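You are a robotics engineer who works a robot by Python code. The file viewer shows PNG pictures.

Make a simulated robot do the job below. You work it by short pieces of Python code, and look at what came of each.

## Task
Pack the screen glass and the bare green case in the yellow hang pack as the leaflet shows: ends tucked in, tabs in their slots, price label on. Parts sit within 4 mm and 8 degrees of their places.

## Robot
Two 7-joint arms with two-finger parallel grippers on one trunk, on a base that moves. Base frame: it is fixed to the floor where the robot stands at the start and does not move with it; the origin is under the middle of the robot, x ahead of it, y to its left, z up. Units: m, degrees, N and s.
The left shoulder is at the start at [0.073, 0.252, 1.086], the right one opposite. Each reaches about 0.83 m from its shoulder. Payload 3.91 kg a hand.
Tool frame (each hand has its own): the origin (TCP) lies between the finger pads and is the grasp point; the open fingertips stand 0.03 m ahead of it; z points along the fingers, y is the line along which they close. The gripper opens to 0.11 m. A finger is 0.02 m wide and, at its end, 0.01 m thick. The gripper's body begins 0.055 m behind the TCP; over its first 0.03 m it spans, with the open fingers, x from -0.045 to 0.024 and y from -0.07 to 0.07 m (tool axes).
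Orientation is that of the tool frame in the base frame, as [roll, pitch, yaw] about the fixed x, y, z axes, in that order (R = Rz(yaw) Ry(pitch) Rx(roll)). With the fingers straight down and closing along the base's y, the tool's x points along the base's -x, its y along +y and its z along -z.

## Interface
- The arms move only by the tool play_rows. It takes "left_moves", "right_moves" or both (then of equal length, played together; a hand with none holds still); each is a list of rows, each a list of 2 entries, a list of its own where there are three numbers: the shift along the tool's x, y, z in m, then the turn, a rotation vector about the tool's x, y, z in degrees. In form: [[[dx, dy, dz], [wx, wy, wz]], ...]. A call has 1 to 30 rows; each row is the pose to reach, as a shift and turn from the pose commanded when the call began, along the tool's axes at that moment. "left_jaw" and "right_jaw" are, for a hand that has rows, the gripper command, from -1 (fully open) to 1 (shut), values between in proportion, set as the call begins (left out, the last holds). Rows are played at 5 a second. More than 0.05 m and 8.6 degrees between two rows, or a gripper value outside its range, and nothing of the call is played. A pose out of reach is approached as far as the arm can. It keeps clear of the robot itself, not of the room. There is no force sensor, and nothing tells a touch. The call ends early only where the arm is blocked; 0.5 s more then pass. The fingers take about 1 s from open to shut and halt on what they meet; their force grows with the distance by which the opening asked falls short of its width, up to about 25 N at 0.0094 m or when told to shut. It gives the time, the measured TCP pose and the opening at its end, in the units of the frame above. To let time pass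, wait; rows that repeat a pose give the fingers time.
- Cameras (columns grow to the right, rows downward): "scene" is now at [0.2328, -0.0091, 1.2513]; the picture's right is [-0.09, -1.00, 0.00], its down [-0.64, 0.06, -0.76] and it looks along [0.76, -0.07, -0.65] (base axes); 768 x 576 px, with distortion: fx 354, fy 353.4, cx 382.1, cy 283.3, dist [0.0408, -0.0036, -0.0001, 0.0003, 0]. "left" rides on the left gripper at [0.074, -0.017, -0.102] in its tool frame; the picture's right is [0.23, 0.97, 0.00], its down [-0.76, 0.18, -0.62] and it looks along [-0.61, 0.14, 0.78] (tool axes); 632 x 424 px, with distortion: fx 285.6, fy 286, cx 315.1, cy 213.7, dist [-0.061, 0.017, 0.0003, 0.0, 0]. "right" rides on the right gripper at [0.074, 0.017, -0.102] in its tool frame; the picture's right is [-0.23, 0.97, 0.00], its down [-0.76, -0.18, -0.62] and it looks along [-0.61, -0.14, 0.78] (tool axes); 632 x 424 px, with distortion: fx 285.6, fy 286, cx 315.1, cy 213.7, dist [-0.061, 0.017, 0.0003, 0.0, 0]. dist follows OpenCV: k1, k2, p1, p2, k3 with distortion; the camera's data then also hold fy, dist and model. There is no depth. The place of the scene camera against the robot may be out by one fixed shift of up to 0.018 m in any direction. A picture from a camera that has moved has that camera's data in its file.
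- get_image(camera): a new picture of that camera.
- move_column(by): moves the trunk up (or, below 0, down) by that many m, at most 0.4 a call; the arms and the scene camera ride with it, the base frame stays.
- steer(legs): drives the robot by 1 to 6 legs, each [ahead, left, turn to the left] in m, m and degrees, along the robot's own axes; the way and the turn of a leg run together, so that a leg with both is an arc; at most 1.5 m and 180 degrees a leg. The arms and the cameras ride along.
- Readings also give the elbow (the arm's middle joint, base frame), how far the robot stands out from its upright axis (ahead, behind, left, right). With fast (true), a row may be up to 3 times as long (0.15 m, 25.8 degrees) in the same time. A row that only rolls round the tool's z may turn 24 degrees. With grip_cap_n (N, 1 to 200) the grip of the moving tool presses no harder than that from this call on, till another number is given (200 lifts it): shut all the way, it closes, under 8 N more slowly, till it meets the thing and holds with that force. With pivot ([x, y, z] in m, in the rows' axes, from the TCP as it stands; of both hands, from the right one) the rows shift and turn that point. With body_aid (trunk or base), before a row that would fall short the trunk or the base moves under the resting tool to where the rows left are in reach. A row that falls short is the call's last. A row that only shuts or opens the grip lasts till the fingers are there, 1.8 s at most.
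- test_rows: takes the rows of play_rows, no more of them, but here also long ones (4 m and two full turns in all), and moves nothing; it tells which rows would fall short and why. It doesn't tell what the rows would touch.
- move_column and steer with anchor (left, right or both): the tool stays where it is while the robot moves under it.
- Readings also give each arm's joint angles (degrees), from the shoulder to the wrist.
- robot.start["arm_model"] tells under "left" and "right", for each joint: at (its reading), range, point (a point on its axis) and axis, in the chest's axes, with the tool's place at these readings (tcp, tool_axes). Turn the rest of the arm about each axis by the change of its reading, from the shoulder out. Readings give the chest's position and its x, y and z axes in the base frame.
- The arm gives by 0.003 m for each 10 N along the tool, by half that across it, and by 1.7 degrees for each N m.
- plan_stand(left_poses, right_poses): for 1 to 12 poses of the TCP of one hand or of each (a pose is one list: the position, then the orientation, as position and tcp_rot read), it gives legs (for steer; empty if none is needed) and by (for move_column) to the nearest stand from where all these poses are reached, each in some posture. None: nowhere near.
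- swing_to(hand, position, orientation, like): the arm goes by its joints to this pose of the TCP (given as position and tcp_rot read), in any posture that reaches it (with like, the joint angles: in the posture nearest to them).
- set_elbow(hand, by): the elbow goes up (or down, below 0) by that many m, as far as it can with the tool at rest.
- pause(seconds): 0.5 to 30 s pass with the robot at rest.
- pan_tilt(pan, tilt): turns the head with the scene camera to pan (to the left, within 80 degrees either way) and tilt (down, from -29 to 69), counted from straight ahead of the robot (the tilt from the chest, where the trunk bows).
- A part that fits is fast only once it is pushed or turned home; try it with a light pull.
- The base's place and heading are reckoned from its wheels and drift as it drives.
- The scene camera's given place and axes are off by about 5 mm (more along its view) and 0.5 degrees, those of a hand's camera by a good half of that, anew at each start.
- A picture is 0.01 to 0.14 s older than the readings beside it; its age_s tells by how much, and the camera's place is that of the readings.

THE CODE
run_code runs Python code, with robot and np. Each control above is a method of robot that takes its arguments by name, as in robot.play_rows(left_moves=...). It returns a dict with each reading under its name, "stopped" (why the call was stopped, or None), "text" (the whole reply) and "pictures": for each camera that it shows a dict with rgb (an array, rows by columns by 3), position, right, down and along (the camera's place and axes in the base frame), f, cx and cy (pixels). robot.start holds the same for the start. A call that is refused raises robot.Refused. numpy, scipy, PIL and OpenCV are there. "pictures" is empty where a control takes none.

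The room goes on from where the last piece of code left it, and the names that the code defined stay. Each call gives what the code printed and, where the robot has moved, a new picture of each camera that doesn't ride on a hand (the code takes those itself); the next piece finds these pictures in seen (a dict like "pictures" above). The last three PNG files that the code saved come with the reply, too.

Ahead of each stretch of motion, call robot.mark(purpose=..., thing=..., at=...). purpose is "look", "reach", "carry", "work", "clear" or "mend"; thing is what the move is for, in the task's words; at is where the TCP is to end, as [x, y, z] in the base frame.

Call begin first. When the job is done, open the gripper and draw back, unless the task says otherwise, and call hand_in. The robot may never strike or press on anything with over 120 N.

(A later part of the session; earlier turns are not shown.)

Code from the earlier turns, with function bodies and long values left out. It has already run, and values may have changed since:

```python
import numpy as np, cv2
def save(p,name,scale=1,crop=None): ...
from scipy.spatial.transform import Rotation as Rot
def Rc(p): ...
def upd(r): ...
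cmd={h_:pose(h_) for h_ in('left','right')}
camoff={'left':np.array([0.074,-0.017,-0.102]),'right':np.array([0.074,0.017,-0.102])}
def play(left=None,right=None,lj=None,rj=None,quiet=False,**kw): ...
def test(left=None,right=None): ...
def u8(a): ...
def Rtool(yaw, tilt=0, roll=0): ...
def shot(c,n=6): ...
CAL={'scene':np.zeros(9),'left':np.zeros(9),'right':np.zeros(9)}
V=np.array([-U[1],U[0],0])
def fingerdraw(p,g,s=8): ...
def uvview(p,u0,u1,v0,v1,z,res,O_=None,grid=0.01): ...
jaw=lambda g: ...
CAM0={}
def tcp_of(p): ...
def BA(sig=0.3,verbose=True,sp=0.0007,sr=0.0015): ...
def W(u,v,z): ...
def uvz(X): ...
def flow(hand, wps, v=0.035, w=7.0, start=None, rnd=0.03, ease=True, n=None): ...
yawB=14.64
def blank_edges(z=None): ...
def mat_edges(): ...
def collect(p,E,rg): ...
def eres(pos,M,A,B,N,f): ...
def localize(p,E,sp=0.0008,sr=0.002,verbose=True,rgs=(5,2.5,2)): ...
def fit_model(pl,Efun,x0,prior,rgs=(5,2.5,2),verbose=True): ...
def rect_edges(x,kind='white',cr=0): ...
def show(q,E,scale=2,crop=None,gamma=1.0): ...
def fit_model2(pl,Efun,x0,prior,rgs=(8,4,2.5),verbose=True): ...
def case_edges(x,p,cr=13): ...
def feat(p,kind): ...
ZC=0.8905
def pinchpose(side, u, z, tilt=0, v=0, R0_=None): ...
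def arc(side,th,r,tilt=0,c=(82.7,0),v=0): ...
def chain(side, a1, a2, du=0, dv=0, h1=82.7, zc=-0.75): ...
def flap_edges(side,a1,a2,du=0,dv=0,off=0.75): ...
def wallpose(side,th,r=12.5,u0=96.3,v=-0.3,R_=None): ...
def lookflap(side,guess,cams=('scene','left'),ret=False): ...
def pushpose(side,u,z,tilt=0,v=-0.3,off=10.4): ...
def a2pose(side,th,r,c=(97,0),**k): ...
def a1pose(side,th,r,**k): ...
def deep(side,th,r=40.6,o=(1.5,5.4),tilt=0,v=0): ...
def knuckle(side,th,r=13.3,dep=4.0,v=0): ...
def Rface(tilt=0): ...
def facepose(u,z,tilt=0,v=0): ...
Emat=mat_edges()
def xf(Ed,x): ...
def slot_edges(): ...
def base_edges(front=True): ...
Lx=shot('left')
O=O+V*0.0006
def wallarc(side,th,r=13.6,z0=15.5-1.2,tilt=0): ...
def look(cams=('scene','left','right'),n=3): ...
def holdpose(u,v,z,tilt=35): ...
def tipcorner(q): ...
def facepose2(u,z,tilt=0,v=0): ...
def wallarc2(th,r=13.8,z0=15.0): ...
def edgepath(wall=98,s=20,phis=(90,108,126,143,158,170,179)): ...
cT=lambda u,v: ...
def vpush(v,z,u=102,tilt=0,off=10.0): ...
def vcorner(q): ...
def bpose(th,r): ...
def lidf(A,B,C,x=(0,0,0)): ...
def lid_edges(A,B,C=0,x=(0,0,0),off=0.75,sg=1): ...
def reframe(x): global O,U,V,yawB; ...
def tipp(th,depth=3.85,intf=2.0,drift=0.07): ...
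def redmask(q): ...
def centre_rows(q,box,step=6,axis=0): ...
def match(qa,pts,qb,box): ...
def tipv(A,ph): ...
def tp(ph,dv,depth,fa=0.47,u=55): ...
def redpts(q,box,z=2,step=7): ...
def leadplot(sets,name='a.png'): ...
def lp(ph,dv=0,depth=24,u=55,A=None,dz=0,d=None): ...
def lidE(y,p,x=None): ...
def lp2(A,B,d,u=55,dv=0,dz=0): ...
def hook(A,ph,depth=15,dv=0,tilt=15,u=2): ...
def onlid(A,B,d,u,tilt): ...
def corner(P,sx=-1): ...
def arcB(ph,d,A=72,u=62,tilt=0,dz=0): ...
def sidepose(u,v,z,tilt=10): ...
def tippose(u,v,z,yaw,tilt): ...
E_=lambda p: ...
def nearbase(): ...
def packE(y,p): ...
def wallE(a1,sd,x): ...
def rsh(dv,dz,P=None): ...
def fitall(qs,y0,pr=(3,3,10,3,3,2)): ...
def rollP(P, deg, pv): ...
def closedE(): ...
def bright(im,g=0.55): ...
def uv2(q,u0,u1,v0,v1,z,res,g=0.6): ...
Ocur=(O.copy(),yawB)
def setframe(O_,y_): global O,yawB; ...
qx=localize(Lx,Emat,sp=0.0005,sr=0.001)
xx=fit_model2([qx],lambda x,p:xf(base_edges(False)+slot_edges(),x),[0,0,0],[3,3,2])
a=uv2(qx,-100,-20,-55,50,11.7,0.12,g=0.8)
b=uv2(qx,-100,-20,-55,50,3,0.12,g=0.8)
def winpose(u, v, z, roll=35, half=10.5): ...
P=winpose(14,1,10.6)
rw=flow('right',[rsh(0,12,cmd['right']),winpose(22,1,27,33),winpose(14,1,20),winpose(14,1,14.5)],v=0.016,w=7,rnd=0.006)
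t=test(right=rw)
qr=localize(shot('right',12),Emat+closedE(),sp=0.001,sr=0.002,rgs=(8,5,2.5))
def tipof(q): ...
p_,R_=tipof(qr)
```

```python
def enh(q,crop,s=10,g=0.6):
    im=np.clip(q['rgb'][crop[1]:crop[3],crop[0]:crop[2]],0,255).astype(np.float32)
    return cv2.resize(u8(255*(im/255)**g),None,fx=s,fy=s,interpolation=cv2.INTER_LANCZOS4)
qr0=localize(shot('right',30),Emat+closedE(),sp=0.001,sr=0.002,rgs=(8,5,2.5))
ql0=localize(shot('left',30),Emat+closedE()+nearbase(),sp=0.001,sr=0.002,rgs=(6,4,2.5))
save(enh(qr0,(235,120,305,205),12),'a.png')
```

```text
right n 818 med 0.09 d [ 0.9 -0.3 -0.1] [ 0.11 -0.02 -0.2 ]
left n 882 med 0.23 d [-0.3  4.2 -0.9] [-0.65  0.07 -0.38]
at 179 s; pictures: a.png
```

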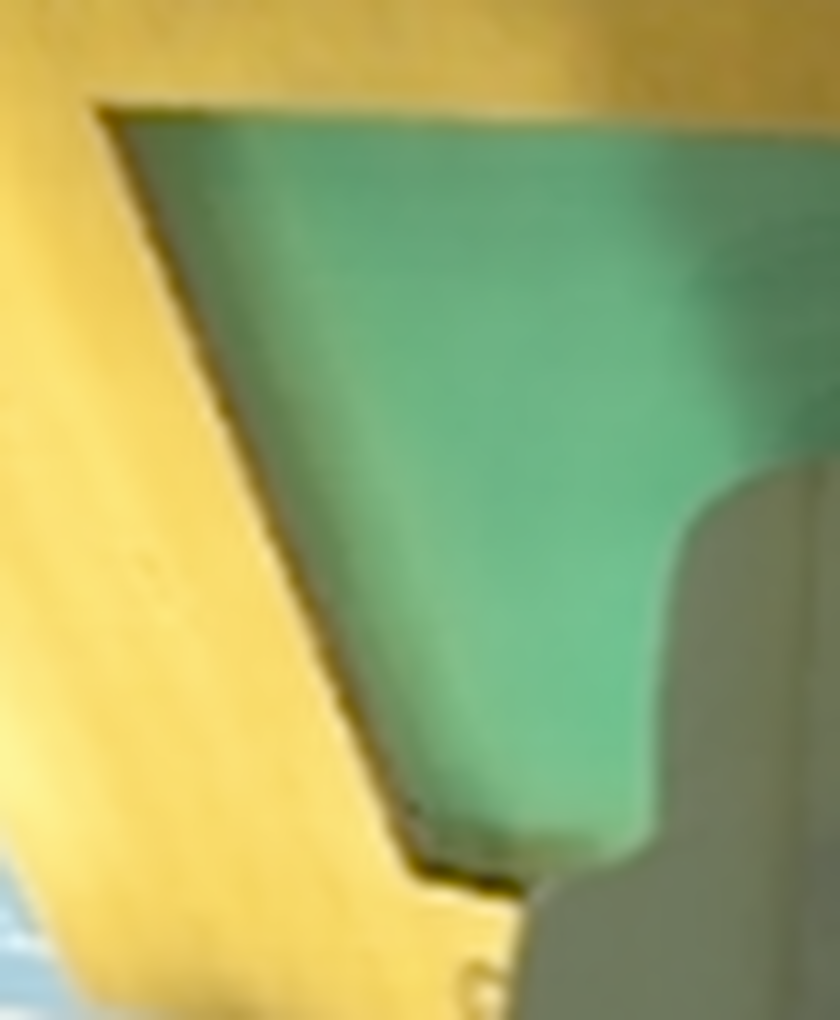

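```python
rd=[winpose(13,1.3,12.6),winpose(12.6,1.4,11.3),winpose(12.6,1.4,11.2),winpose(13.8,0.7,11.2),winpose(15.4,-0.3,11.2),winpose(16.9,-1.2,11.2)]
t=test(right=rd); assert t.startswith('every')
robot.mark(purpose='mend',thing='green case (slide back to its place through the window)',at=list(map(float,rd[-1][0])))
play(right=rd)
qr=localize(shot('right',20),Emat+closedE(),sp=0.001,sr=0.002,rgs=(8,5,2.5))
ql=localize(shot('left',20),Emat+closedE()+nearbase(),sp=0.001,sr=0.002,rgs=(6,4,2.5))
p_,R_=tipof(qr); print(uvz(p_+R_@np.array([0,0.0105,0.03])))
save(uv2(qr,-60,35,-35,35,11.7,0.08,g=0.7),'a.png')
save(np.hstack([uv2(q_,-92,-70,-55,50,z_,0.1) for z_ in (2.5,6) for q_ in (ql0,ql)]),'b.png')
```

```text
right pos [ 0.414  -0.0161  0.9035] err mm [0.8 0.2 1.2] rot err [ 0.4 -0.1 -0.2] gap 0.0 q [98.9, 35.0, -78.5, 116.2, 88.6, -64.0, -112.9]
right n 849 med 0.1 d [0.  0.4 0. ] [ 0.17 -0.01 -0.14]
left n 883 med 0.21 d [-0.1  4.2 -0.8] [-0.62  0.09 -0.39]
[17.8 -1.3 11.1]
at 180 s; pictures: scene, a.png, b.png
```

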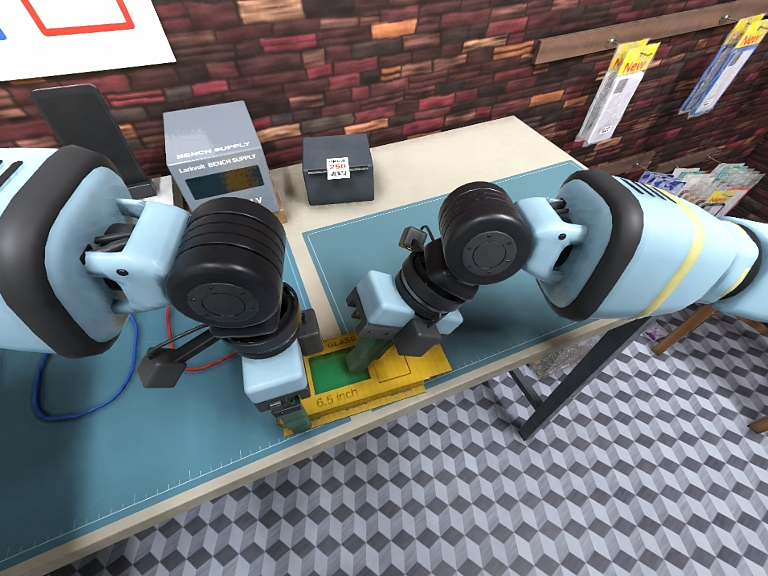

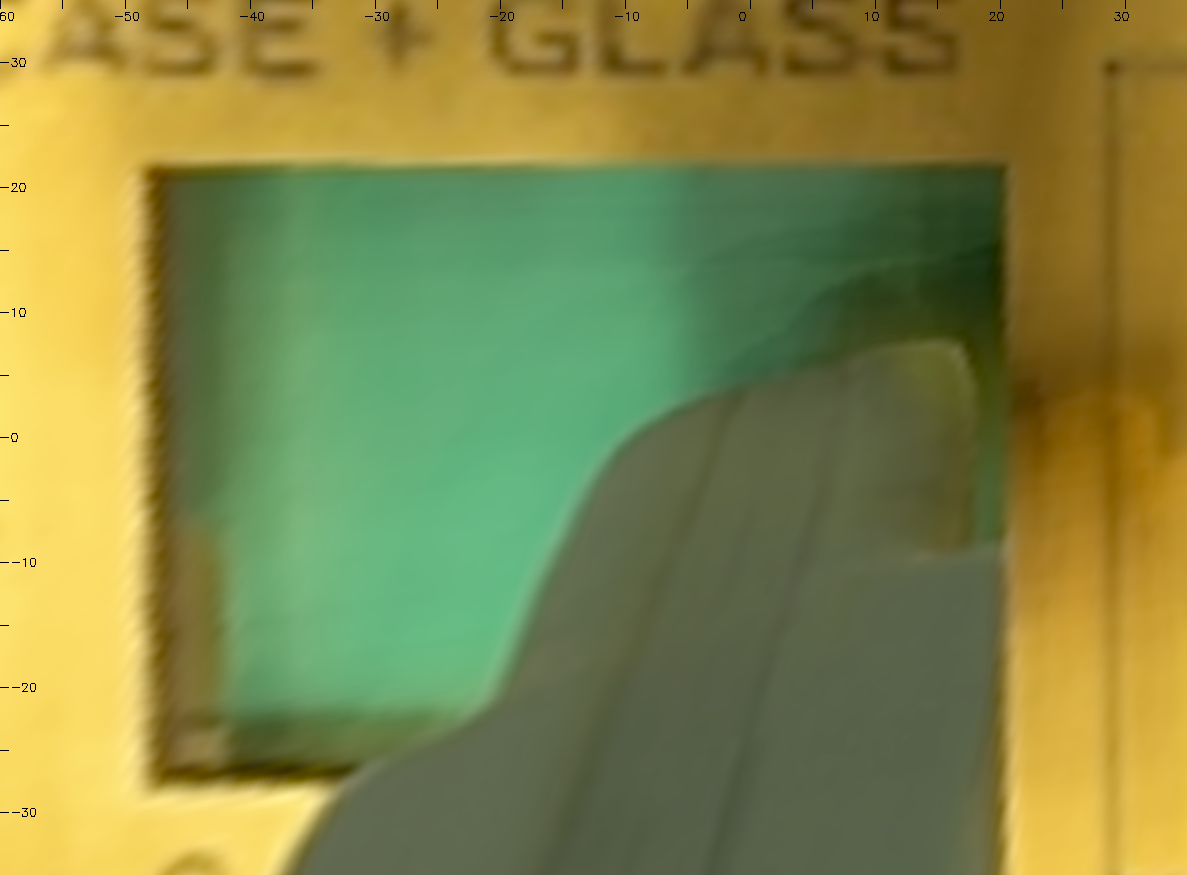

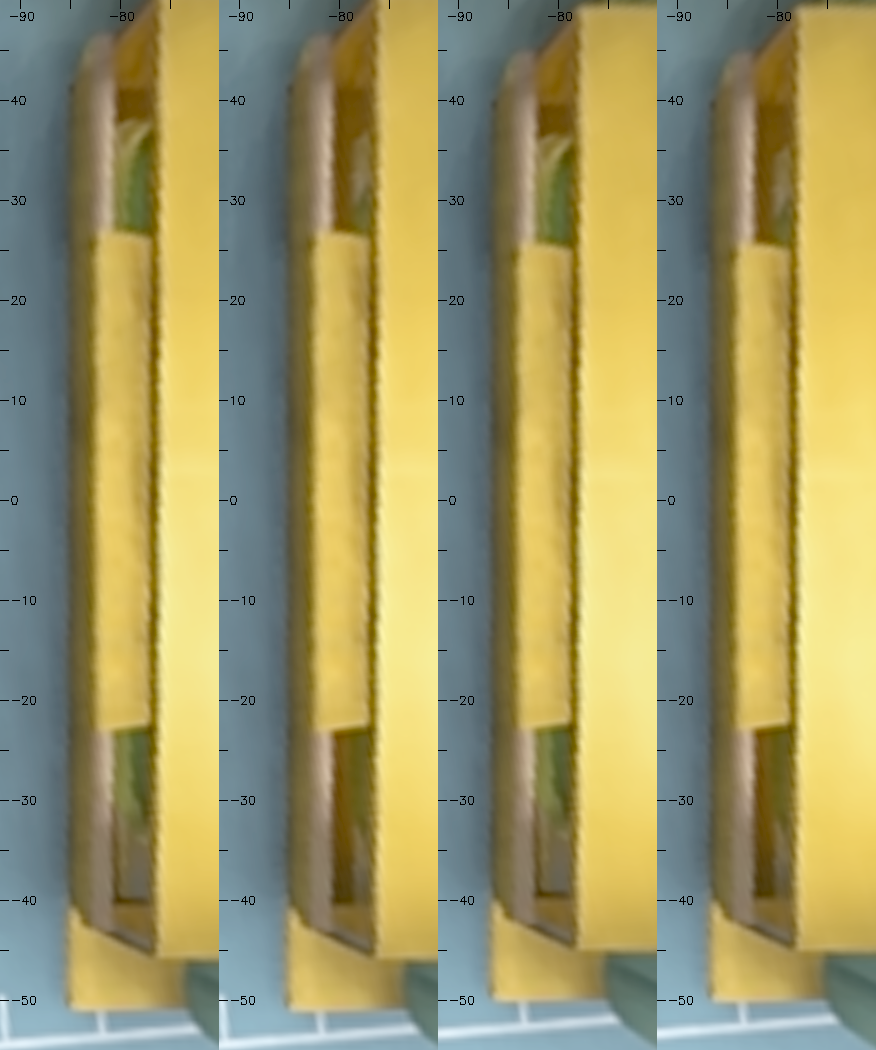

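```python
rd=[winpose(16.5,-0.4,11.2),winpose(16.1,0.6,11.2)]
robot.mark(purpose='mend',thing='green case and screen glass (centre them)',at=list(map(float,rd[-1][0])))
play(right=rd)
ql1=ql
qr=localize(shot('right',20),Emat+closedE(),sp=0.001,sr=0.002,rgs=(8,5,2.5))
ql=localize(shot('left',30),Emat+closedE()+nearbase(),sp=0.001,sr=0.002,rgs=(6,4,2.5))
p_,R_=tipof(qr); print(uvz(p_+R_@np.array([0,0.0105,0.03])))
save(uv2(qr,-60,-20,-35,15,11.7,0.06,g=0.7),'a.png')
save(np.hstack([uv2(q_,-90,-72,-50,47,2.5,0.09,g=0.45) for q_ in (ql0,ql1,ql)]),'b.png')
qS=look(('scene',),8)[0]
save(show(qS,[],10,crop=(295,130,385,215)),'s.png')
```

```text
right pos [ 0.4153 -0.016   0.9028] err mm [ 0.5 -0.8  0.5] rot err [ 0.3  0.  -0.2] gap 0.0 q [99.0, 34.8, -78.4, 115.7, 89.0, -64.2, -113.1]
right n 830 med 0.11 d [-0.2 -1.2  0. ] [ 0.13 -0.13 -0.22]
left n 884 med 0.22 d [-0.1  4.3 -0.7] [-0.62  0.1  -0.39]
[17.5 -0.  10.9]
at 181 s; pictures: scene, a.png, b.png, s.png
```

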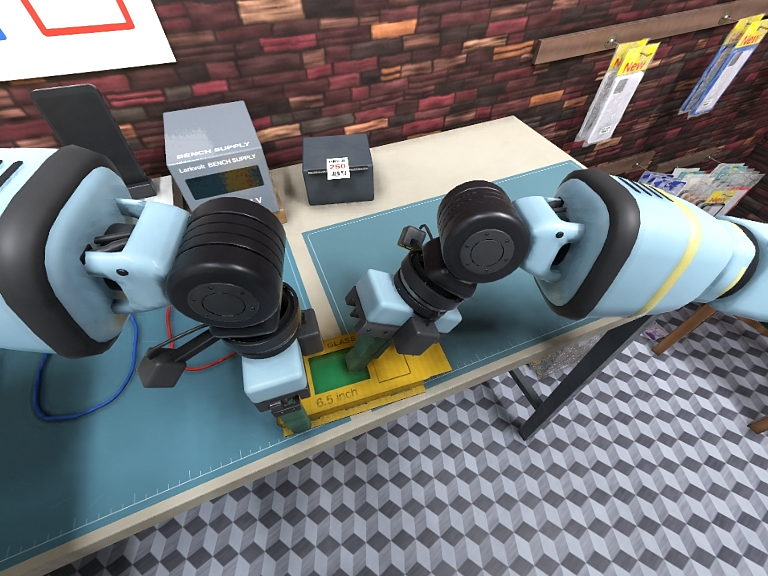

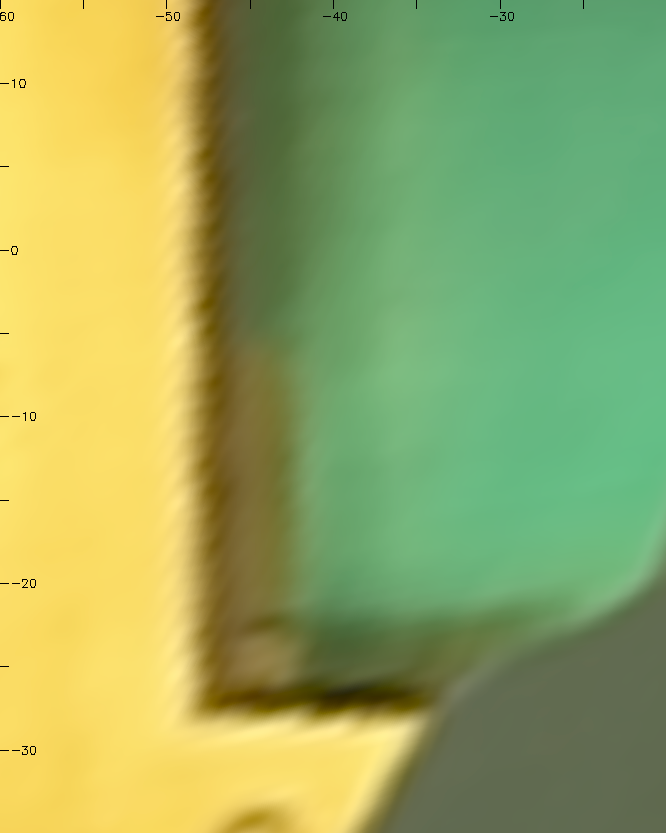

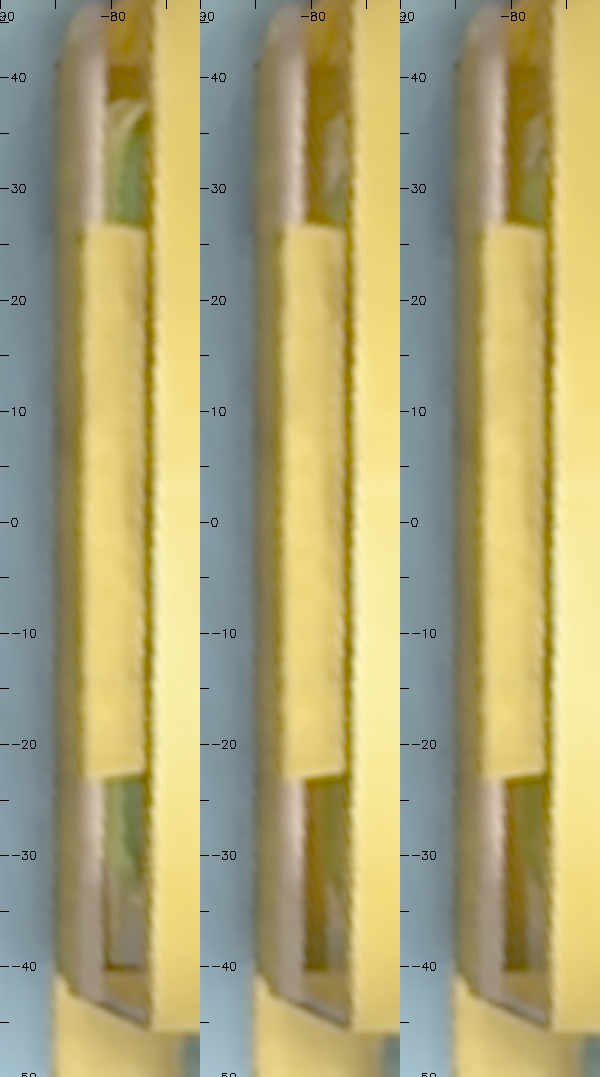

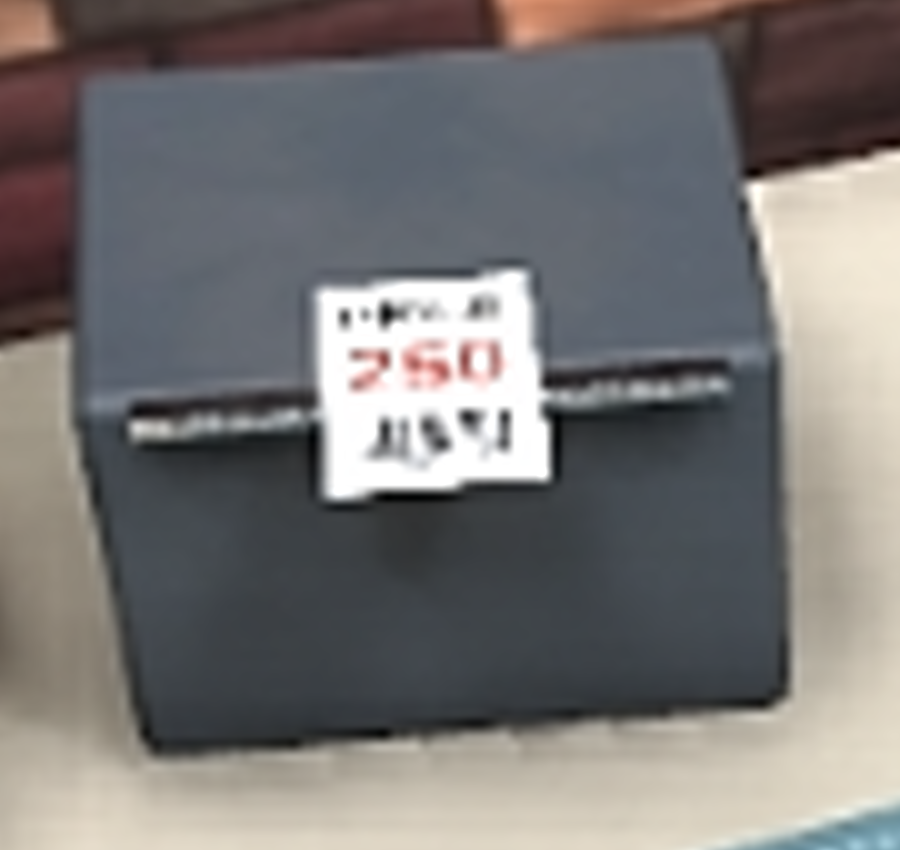

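```python
def stoppose(u,z,v=0): return W(u,v,ZC+z/1000),Rtool(180+yawB,0)
c=cmd['right']
rs=flow('right',[(c[0]+np.array([0,0,0.016]),c[1]),(stoppose(122,29)[0],stoppose(122,29)[1]),stoppose(132,22),stoppose(131,6)],v=0.02,w=7,rnd=0.008)
t=test(right=rs); print(len(rs),t); assert t.startswith('every')
print([uvz(a_[0]+a_[1]@np.array([0,0.0105,0.03])).tolist() for a_ in rs])
```

```text
9 every row is in reach
[[16.1, 0.6, 17.7], [25.4, 0.6, 25.7], [47.8, 0.4, 25.3], [70.3, 0.3, 25.3], [92.7, 0.2, 25.8], [115.1, 0.1, 26.8], [135.9, 0.0, 25.3], [142.0, -0.0, 12.4], [141.5, -0.0, 4.8]]
at 181 s; pictures: scene
```

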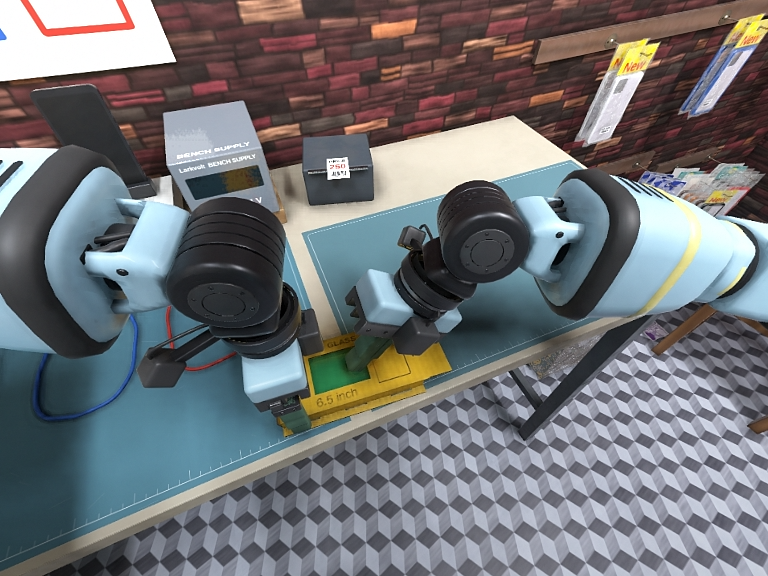

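```python
rs=[(c[0]+np.array([0,0,0.005]),c[1])]
rs+=flow('right',[(c[0]+np.array([0,0,0.018]),c[1]),stoppose(135,31),stoppose(135,12),stoppose(131,6)],v=0.02,w=7,rnd=0.008,start=rs[0])
t=test(right=rs); print(len(rs),t); assert t.startswith('every')
robot.mark(purpose='reach',thing='hang tab of the yellow hang pack (to steady the pack)',at=list(map(float,rs[-1][0])))
play(right=rs)
robot.mark(purpose='work',thing='folds of the yellow hang pack (hold to set)',at=list(map(float,cmd['left'][0])))
upd(robot.pause(seconds=10))
qS=look(('scene',),10)[0]; qHeld=qS
yh=fit_model2([qS],packE,[88,92,90,0,0,0],(3,3,0.5,3,3,2),rgs=(4,2.5))
qr=localize(shot('right',8),Emat+closedE(),sp=0.001,sr=0.002,rgs=(8,5,2.5))
p_,R_=tipof(qr); print(uvz(p_+R_@np.array([0,-0.0105,0.03])))
save(show(qS,[],8,crop=(270,330,470,445)),'s.png'); save(show(qr,closedE(),2,gamma=0.8),'r.png')
```

```text
10 every row is in reach
right pos [ 0.4331 -0.1202  0.897 ] err mm [ 1.3 -0.1  0.5] rot err [-0.1  0.2 -0.2] gap 0.0 q [111.4, 35.1, -88.0, 116.1, 84.2, -90.8, -108.3]
fit [88.09 91.78 90.    0.32  0.77  0.13] n 414 med 0.1
right n 969 med 0.1 d [-0.5 -0.9  1.1] [ 0.24 -0.02 -0.25]
[121.   -0.6   4.8]
at 194 s; pictures: scene, s.png, r.png
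```

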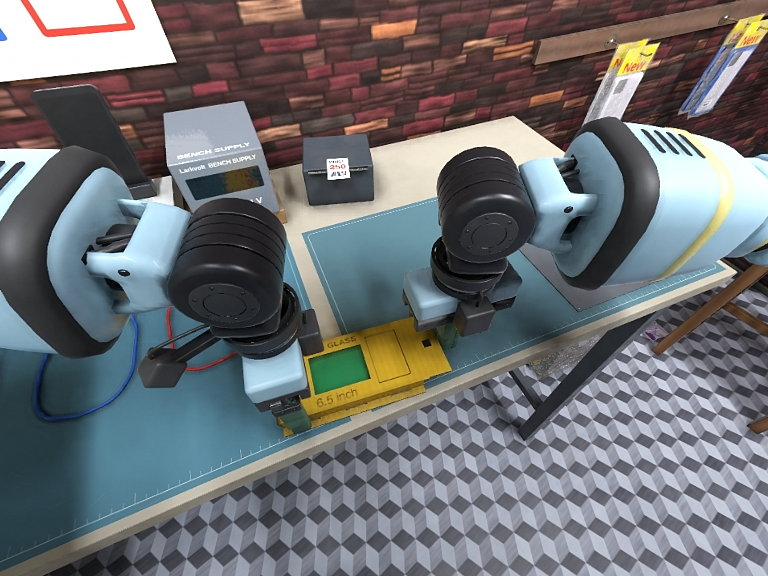

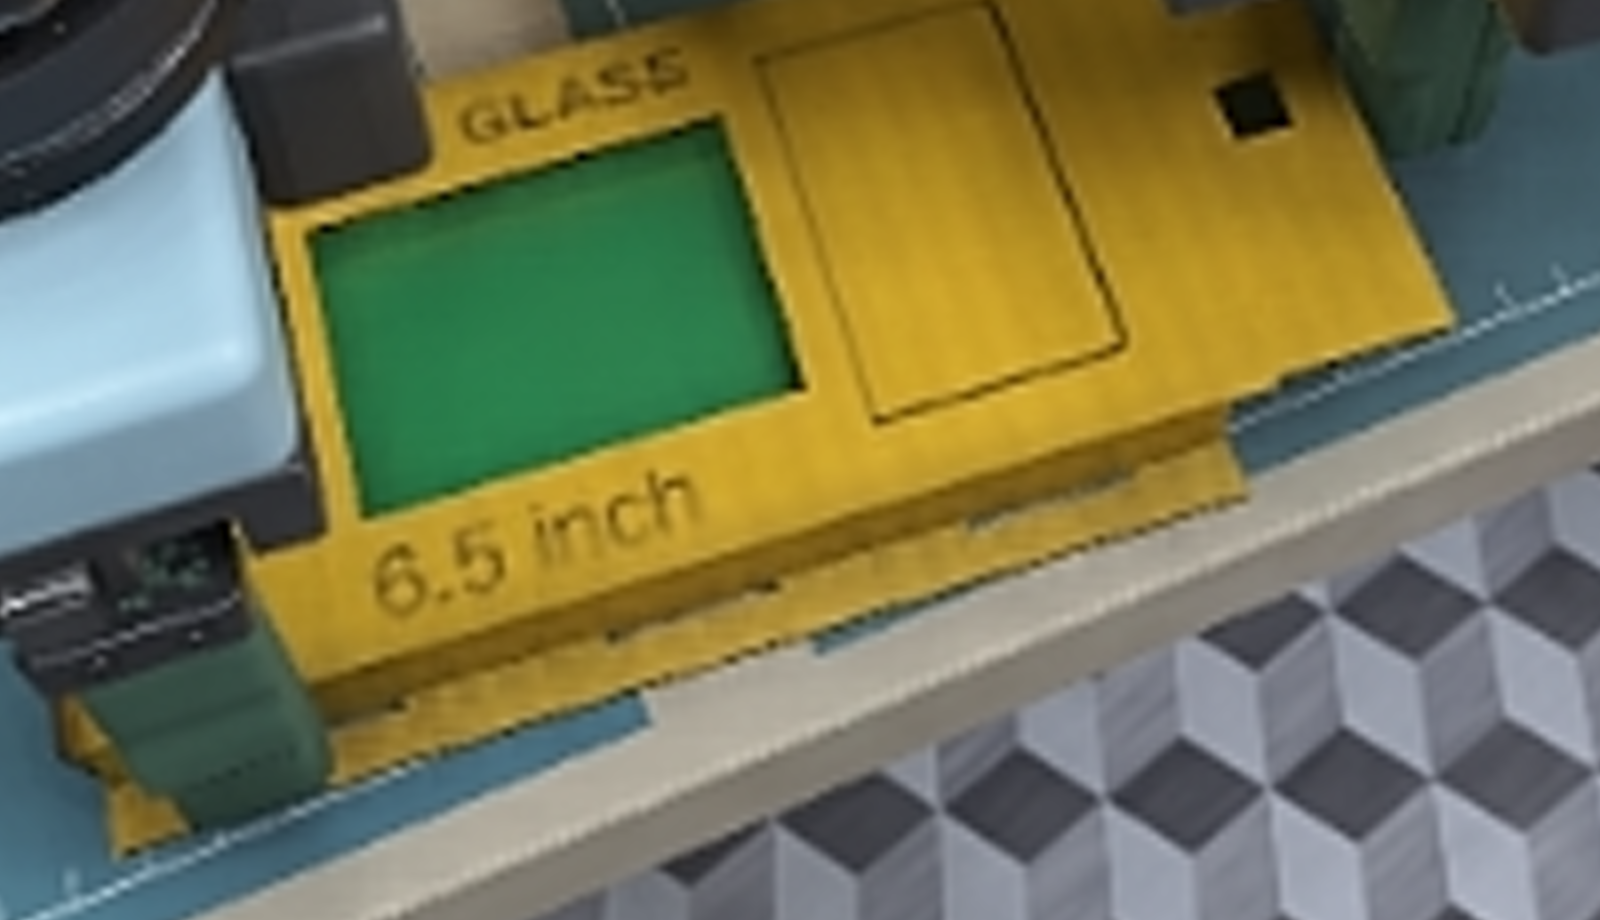

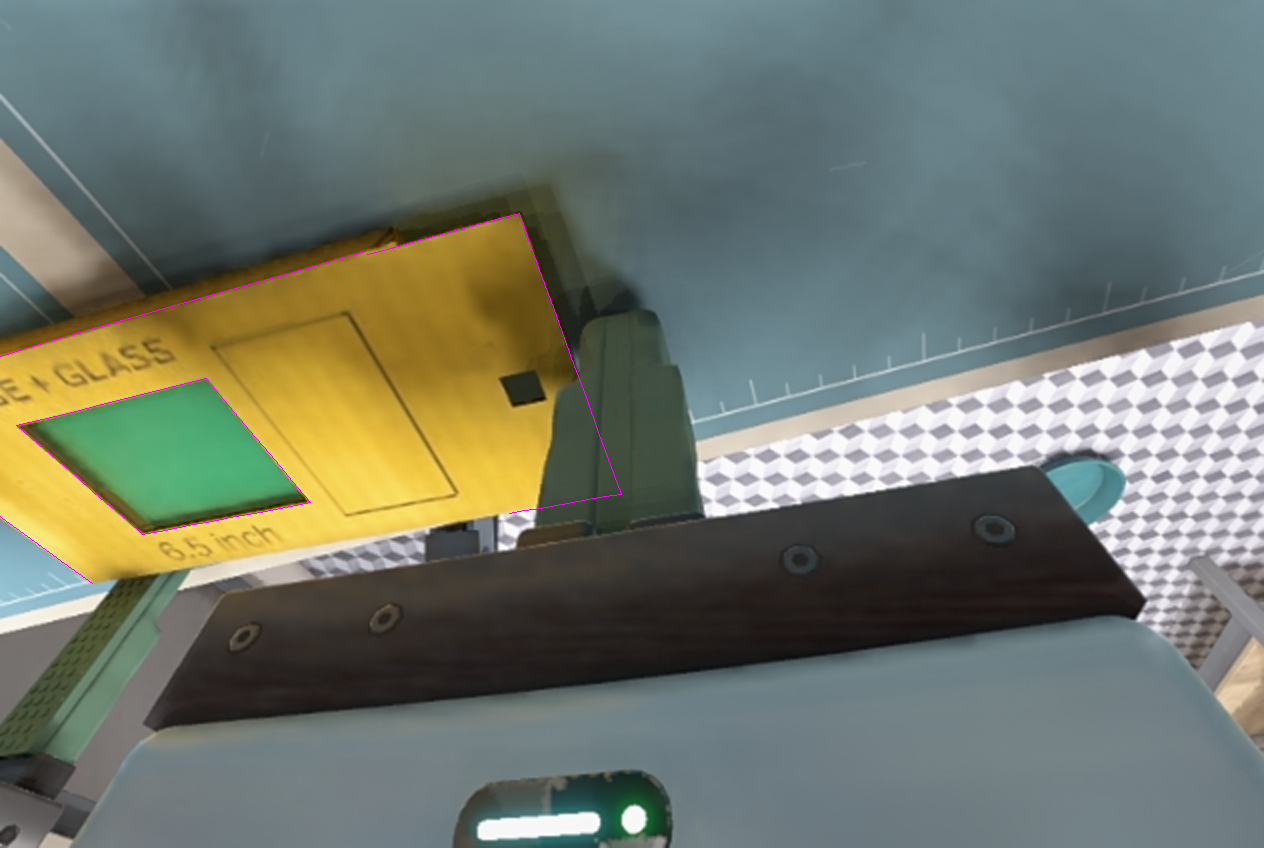

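```python
c=cmd['left']
ll=[c,c]+flow('left',[sidepose(-72,0.5,7,3),pushpose(-1,95,11,22,v=0.5)],v=0.014,w=6,rnd=0.004)
t=test(left=ll); print(len(ll),t); assert t.startswith('every')
print([corner(a_,1).tolist() for a_ in ll])
robot.mark(purpose='clear',thing='tab wall of the yellow hang pack',at=list(map(float,ll[-1][0])))
play(left=ll,lj=jaw(0.104))
qs=look(n=10); qS,qL_,qR=qs
yh=fit_model2([qS],packE,[86,94,86,0,0,0],(3,3,0.5,3,3,2),rgs=(4,2.5))
save(show(qS,[],8,crop=(260,330,460,445)),'s.png'); save(show(qL_,[],4,gamma=0.7,crop=(170,100,490,300)),'l.png')
```

```text
8 every row is in reach
[[-73.7, 0.7, 3.0], [-73.7, 0.7, 3.0], [-77.6, 0.6, 4.6], [-85.5, 0.5, 5.9], [-94.3, 0.5, 4.8], [-103.0, 0.5, 4.0], [-110.4, 0.5, 3.5], [-113.9, 0.5, 3.3]]
left pos [0.3913 0.123  0.8953] err mm [-0.2 -0.4 -0.1] rot err [-0.1 -0.   0.1] gap 0.1036 q [118.0, 50.6, -99.4, 130.9, 83.4, -60.8, 0.4]
fit [87.75 92.27 86.09  0.33  0.79  0.13] n 508 med 0.1
at 196 s; pictures: scene, s.png, l.png
```

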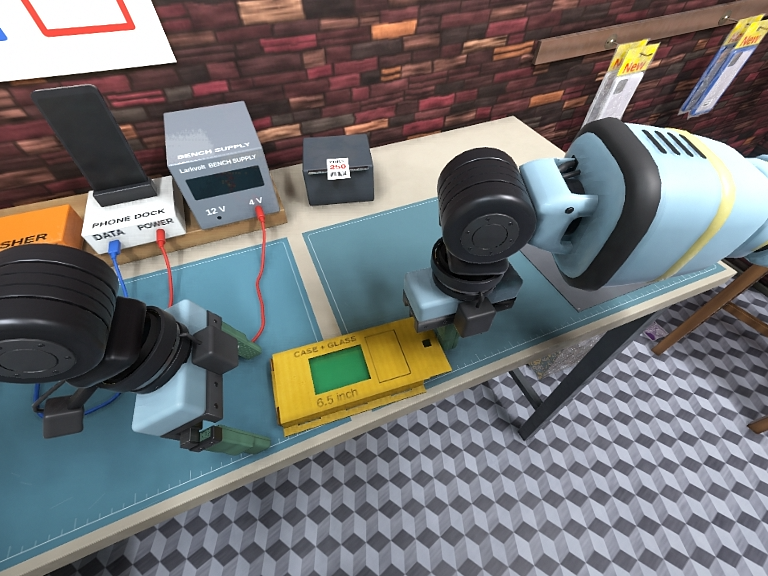

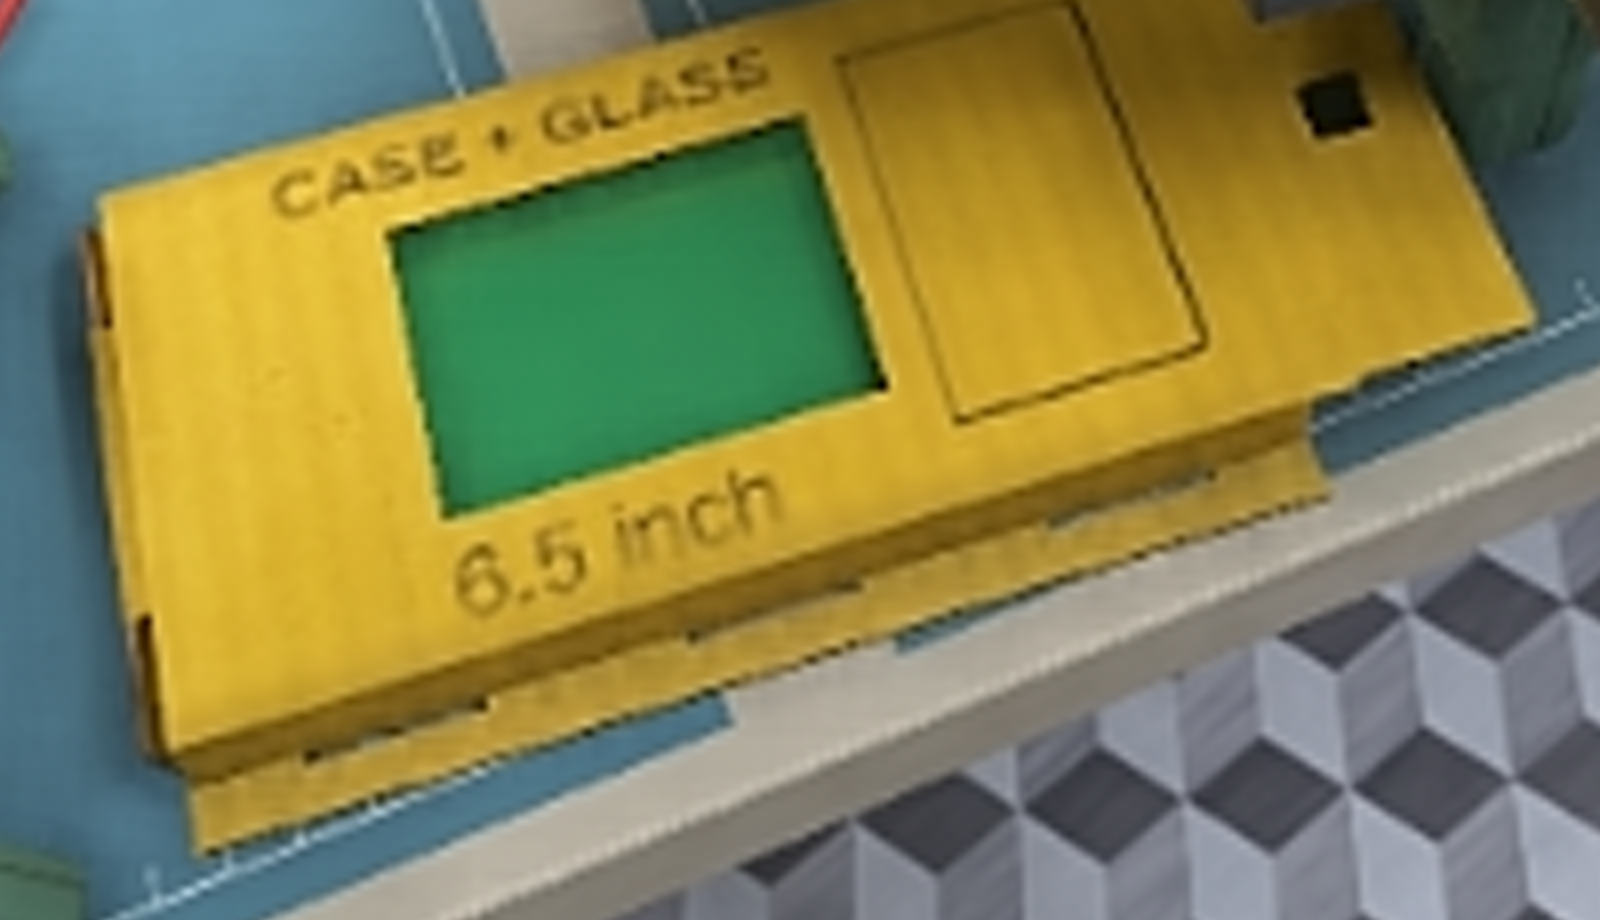

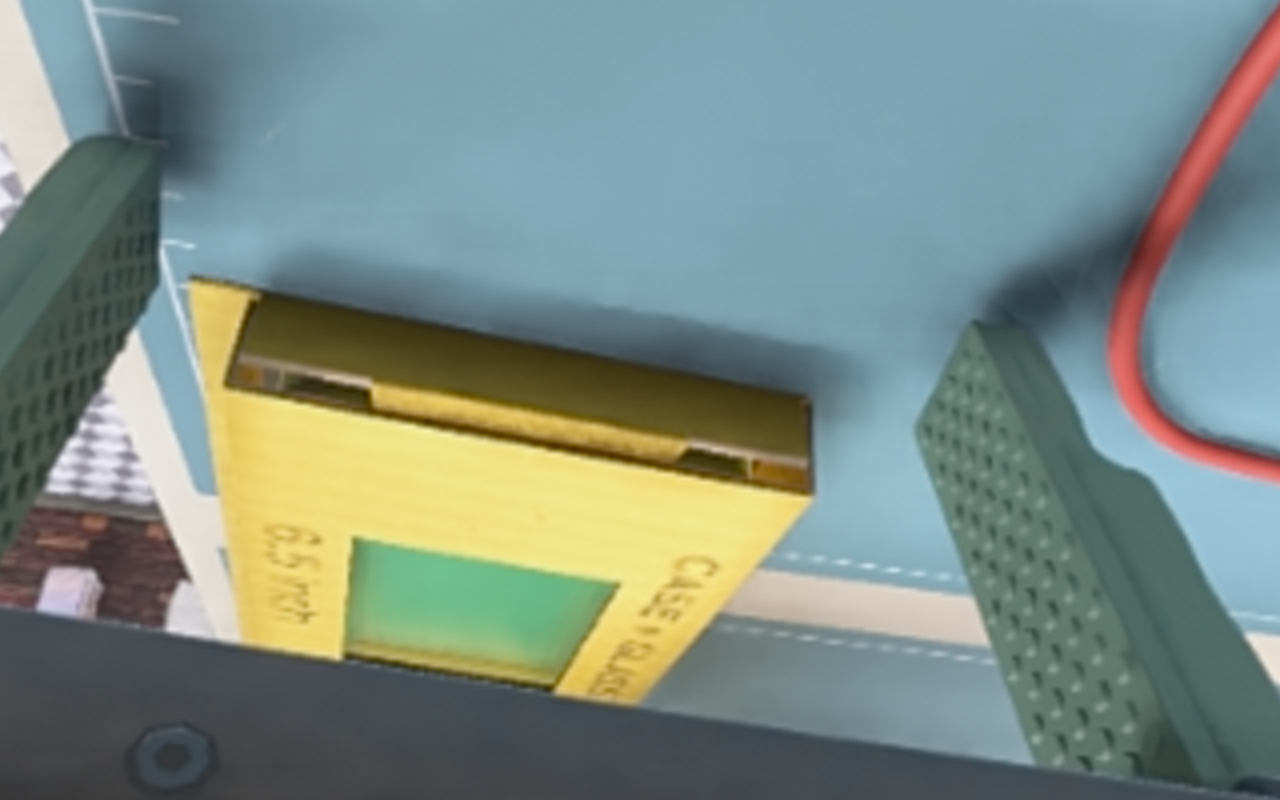

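```python
reframe(yh[3:])
ll=[pushpose(-1,u_,z_,t_,v=0) for u_,z_,t_ in [(95,10.8,24),(95,10.2,26),(94.5,9.6,28),(92,9.2,28),(88,9,28),(84.5,9,28),(81.5,9,28),(79,9,28),(78,9,28)]]
rr=[cmd['right']]*3+[stoppose(130,6),stoppose(129.3,6)]
t=test(left=ll,right=rr); assert t.startswith('every')
robot.mark(purpose='work',thing='left end of the yellow hang pack (tuck in)',at=list(map(float,ll[-1][0])))
play(left=ll,right=rr,lj=jaw(0.036))
qs=look(n=10); qS,qL_,qR=qs
yh=fit_model2([qS],packE,[88,92,88,0,0,0],(3,3,0.5,3,3,2),rgs=(4,2.5))
print(vcorner(qL_))
save(show(qS,[],8,crop=(250,330,450,445)),'s.png'); save(show(qL_,[],4,gamma=0.7,crop=(170,100,490,300)),'l.png')
```

```text
left pos [0.3934 0.1111 0.8896] err mm [-0.6  2.4 -1.5] rot err [ 0.2  0.  -0.1] gap 0.0359 q [116.0, 51.0, -99.7, 130.7, 81.5, -54.4, -0.3]
right pos [ 0.4325 -0.1205  0.8963] err mm [-0.1 -1.9 -0.2] rot err [-0.2 -0.  -0.2] gap 0.0 q [111.3, 35.1, -88.0, 116.1, 84.0, -90.8, -108.6]
fit [84.84 95.81 25.48  3.56  2.27 -1.63] n 583 med 0.23
[-79.4   1.7   7.8]
at 198 s; pictures: scene, s.png, l.png
```

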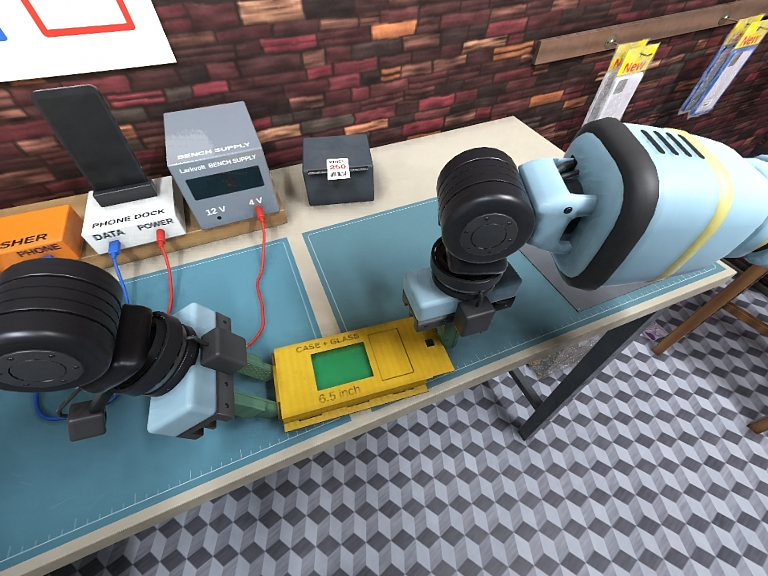

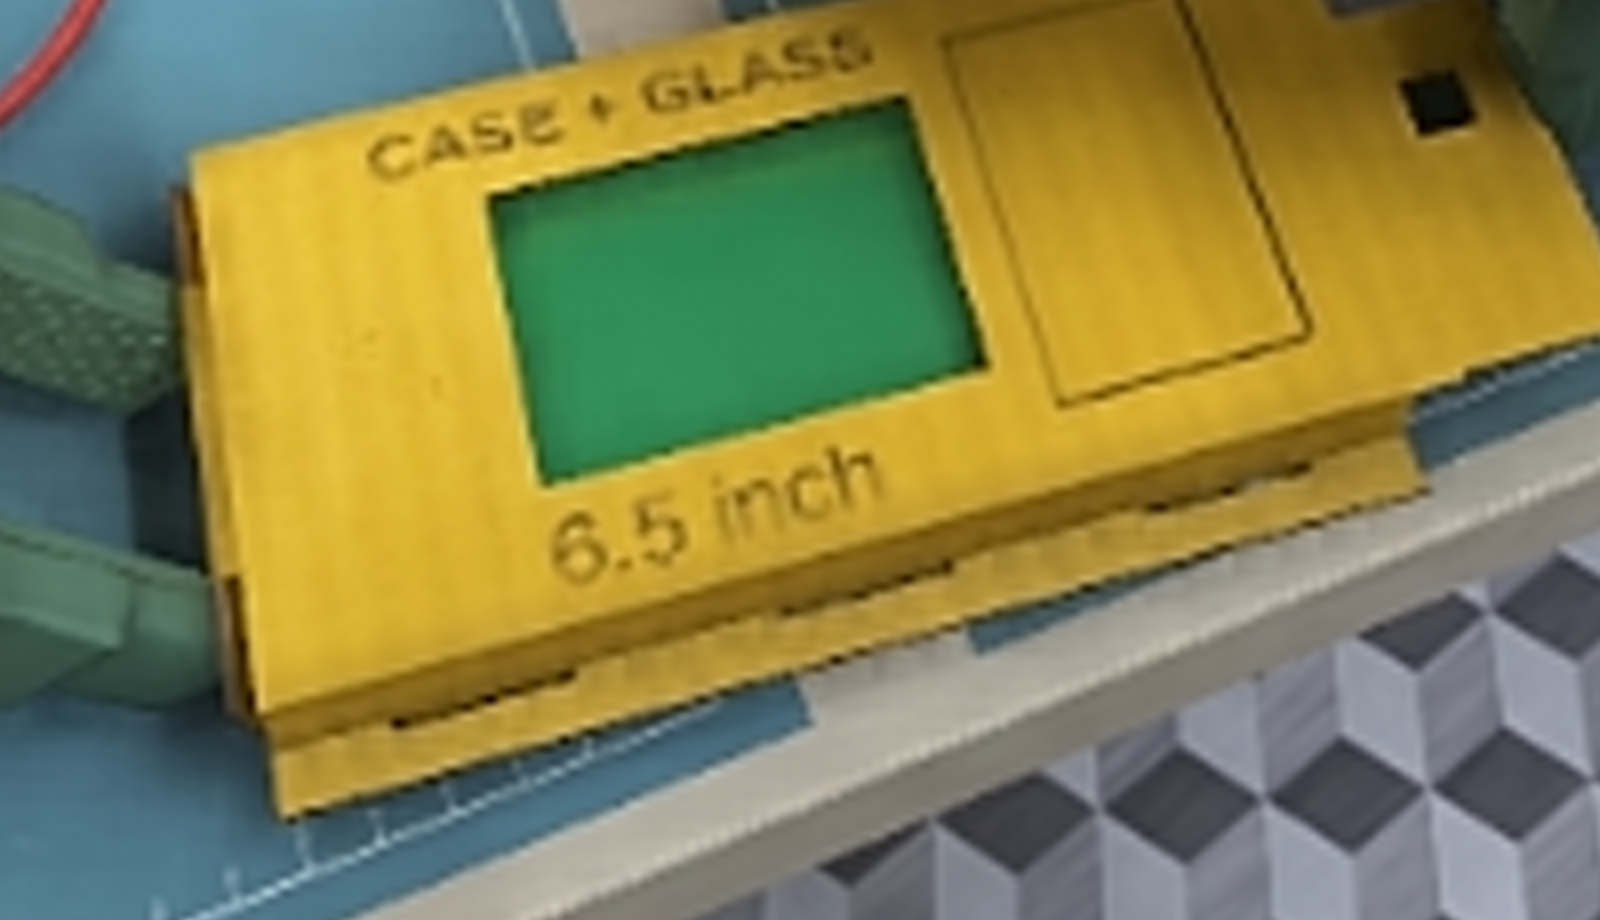

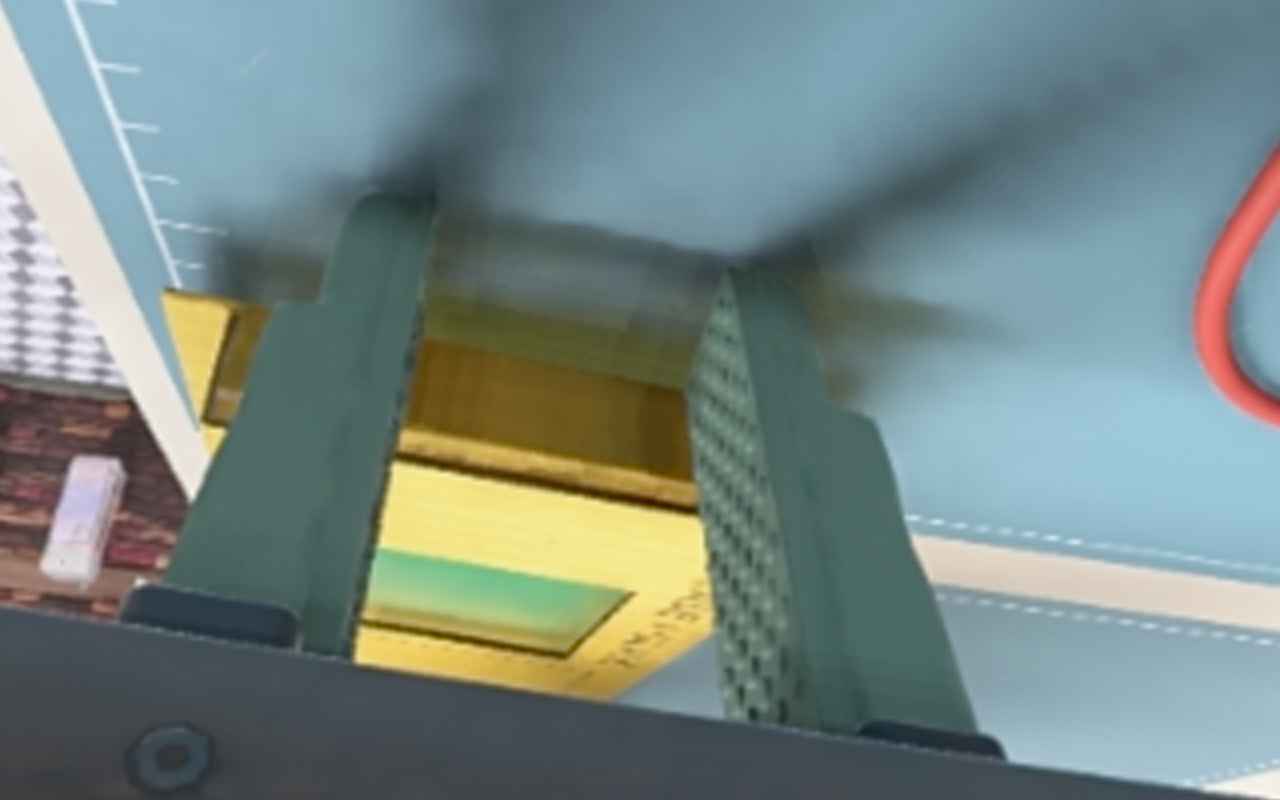

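```python
ll=[pushpose(-1,u_,z_,t_,v=0) for u_,z_,t_ in [(79.5,9,28),(81,9,28),(82.5,9,28),(84,9,28),(85.5,9,28),(87.5,9,26),(90,9,20),(92,9,13),(93,9,6),(93,9,0)]]
t=test(left=ll); assert t.startswith('every')
robot.mark(purpose='mend',thing='yellow hang pack (set its end down)',at=list(map(float,ll[-1][0])))
play(left=ll)
qs=look(n=10); qS,qL_,qR=qs
yh=fit_model2([qS],packE,[88,92,88,2,1,-1],(1,1,0.01,3,3,2),rgs=(6,4,2.5))
print(vcorner(qL_))
save(show(qS,packE(yh,qS)+wallE(76,-1,yh[3:]),8,crop=(260,330,460,445)),'s.png'); save(show(qL_,[],4,gamma=0.7,crop=(170,100,490,300)),'l.png')
```

```text
left pos [0.3933 0.1111 0.8998] err mm [-0.3  0.3  0.3] rot err [ 0.4 -0.3 -0.1] gap 0.0359 q [124.8, 33.5, -103.2, 123.5, 89.2, -79.2, 9.0]
fit [87.92 91.96 88.    2.24 -0.09 -0.3 ] n 479 med 0.1
[-93.3   0.5   7.8]
at 201 s; pictures: scene, s.png, l.png
```

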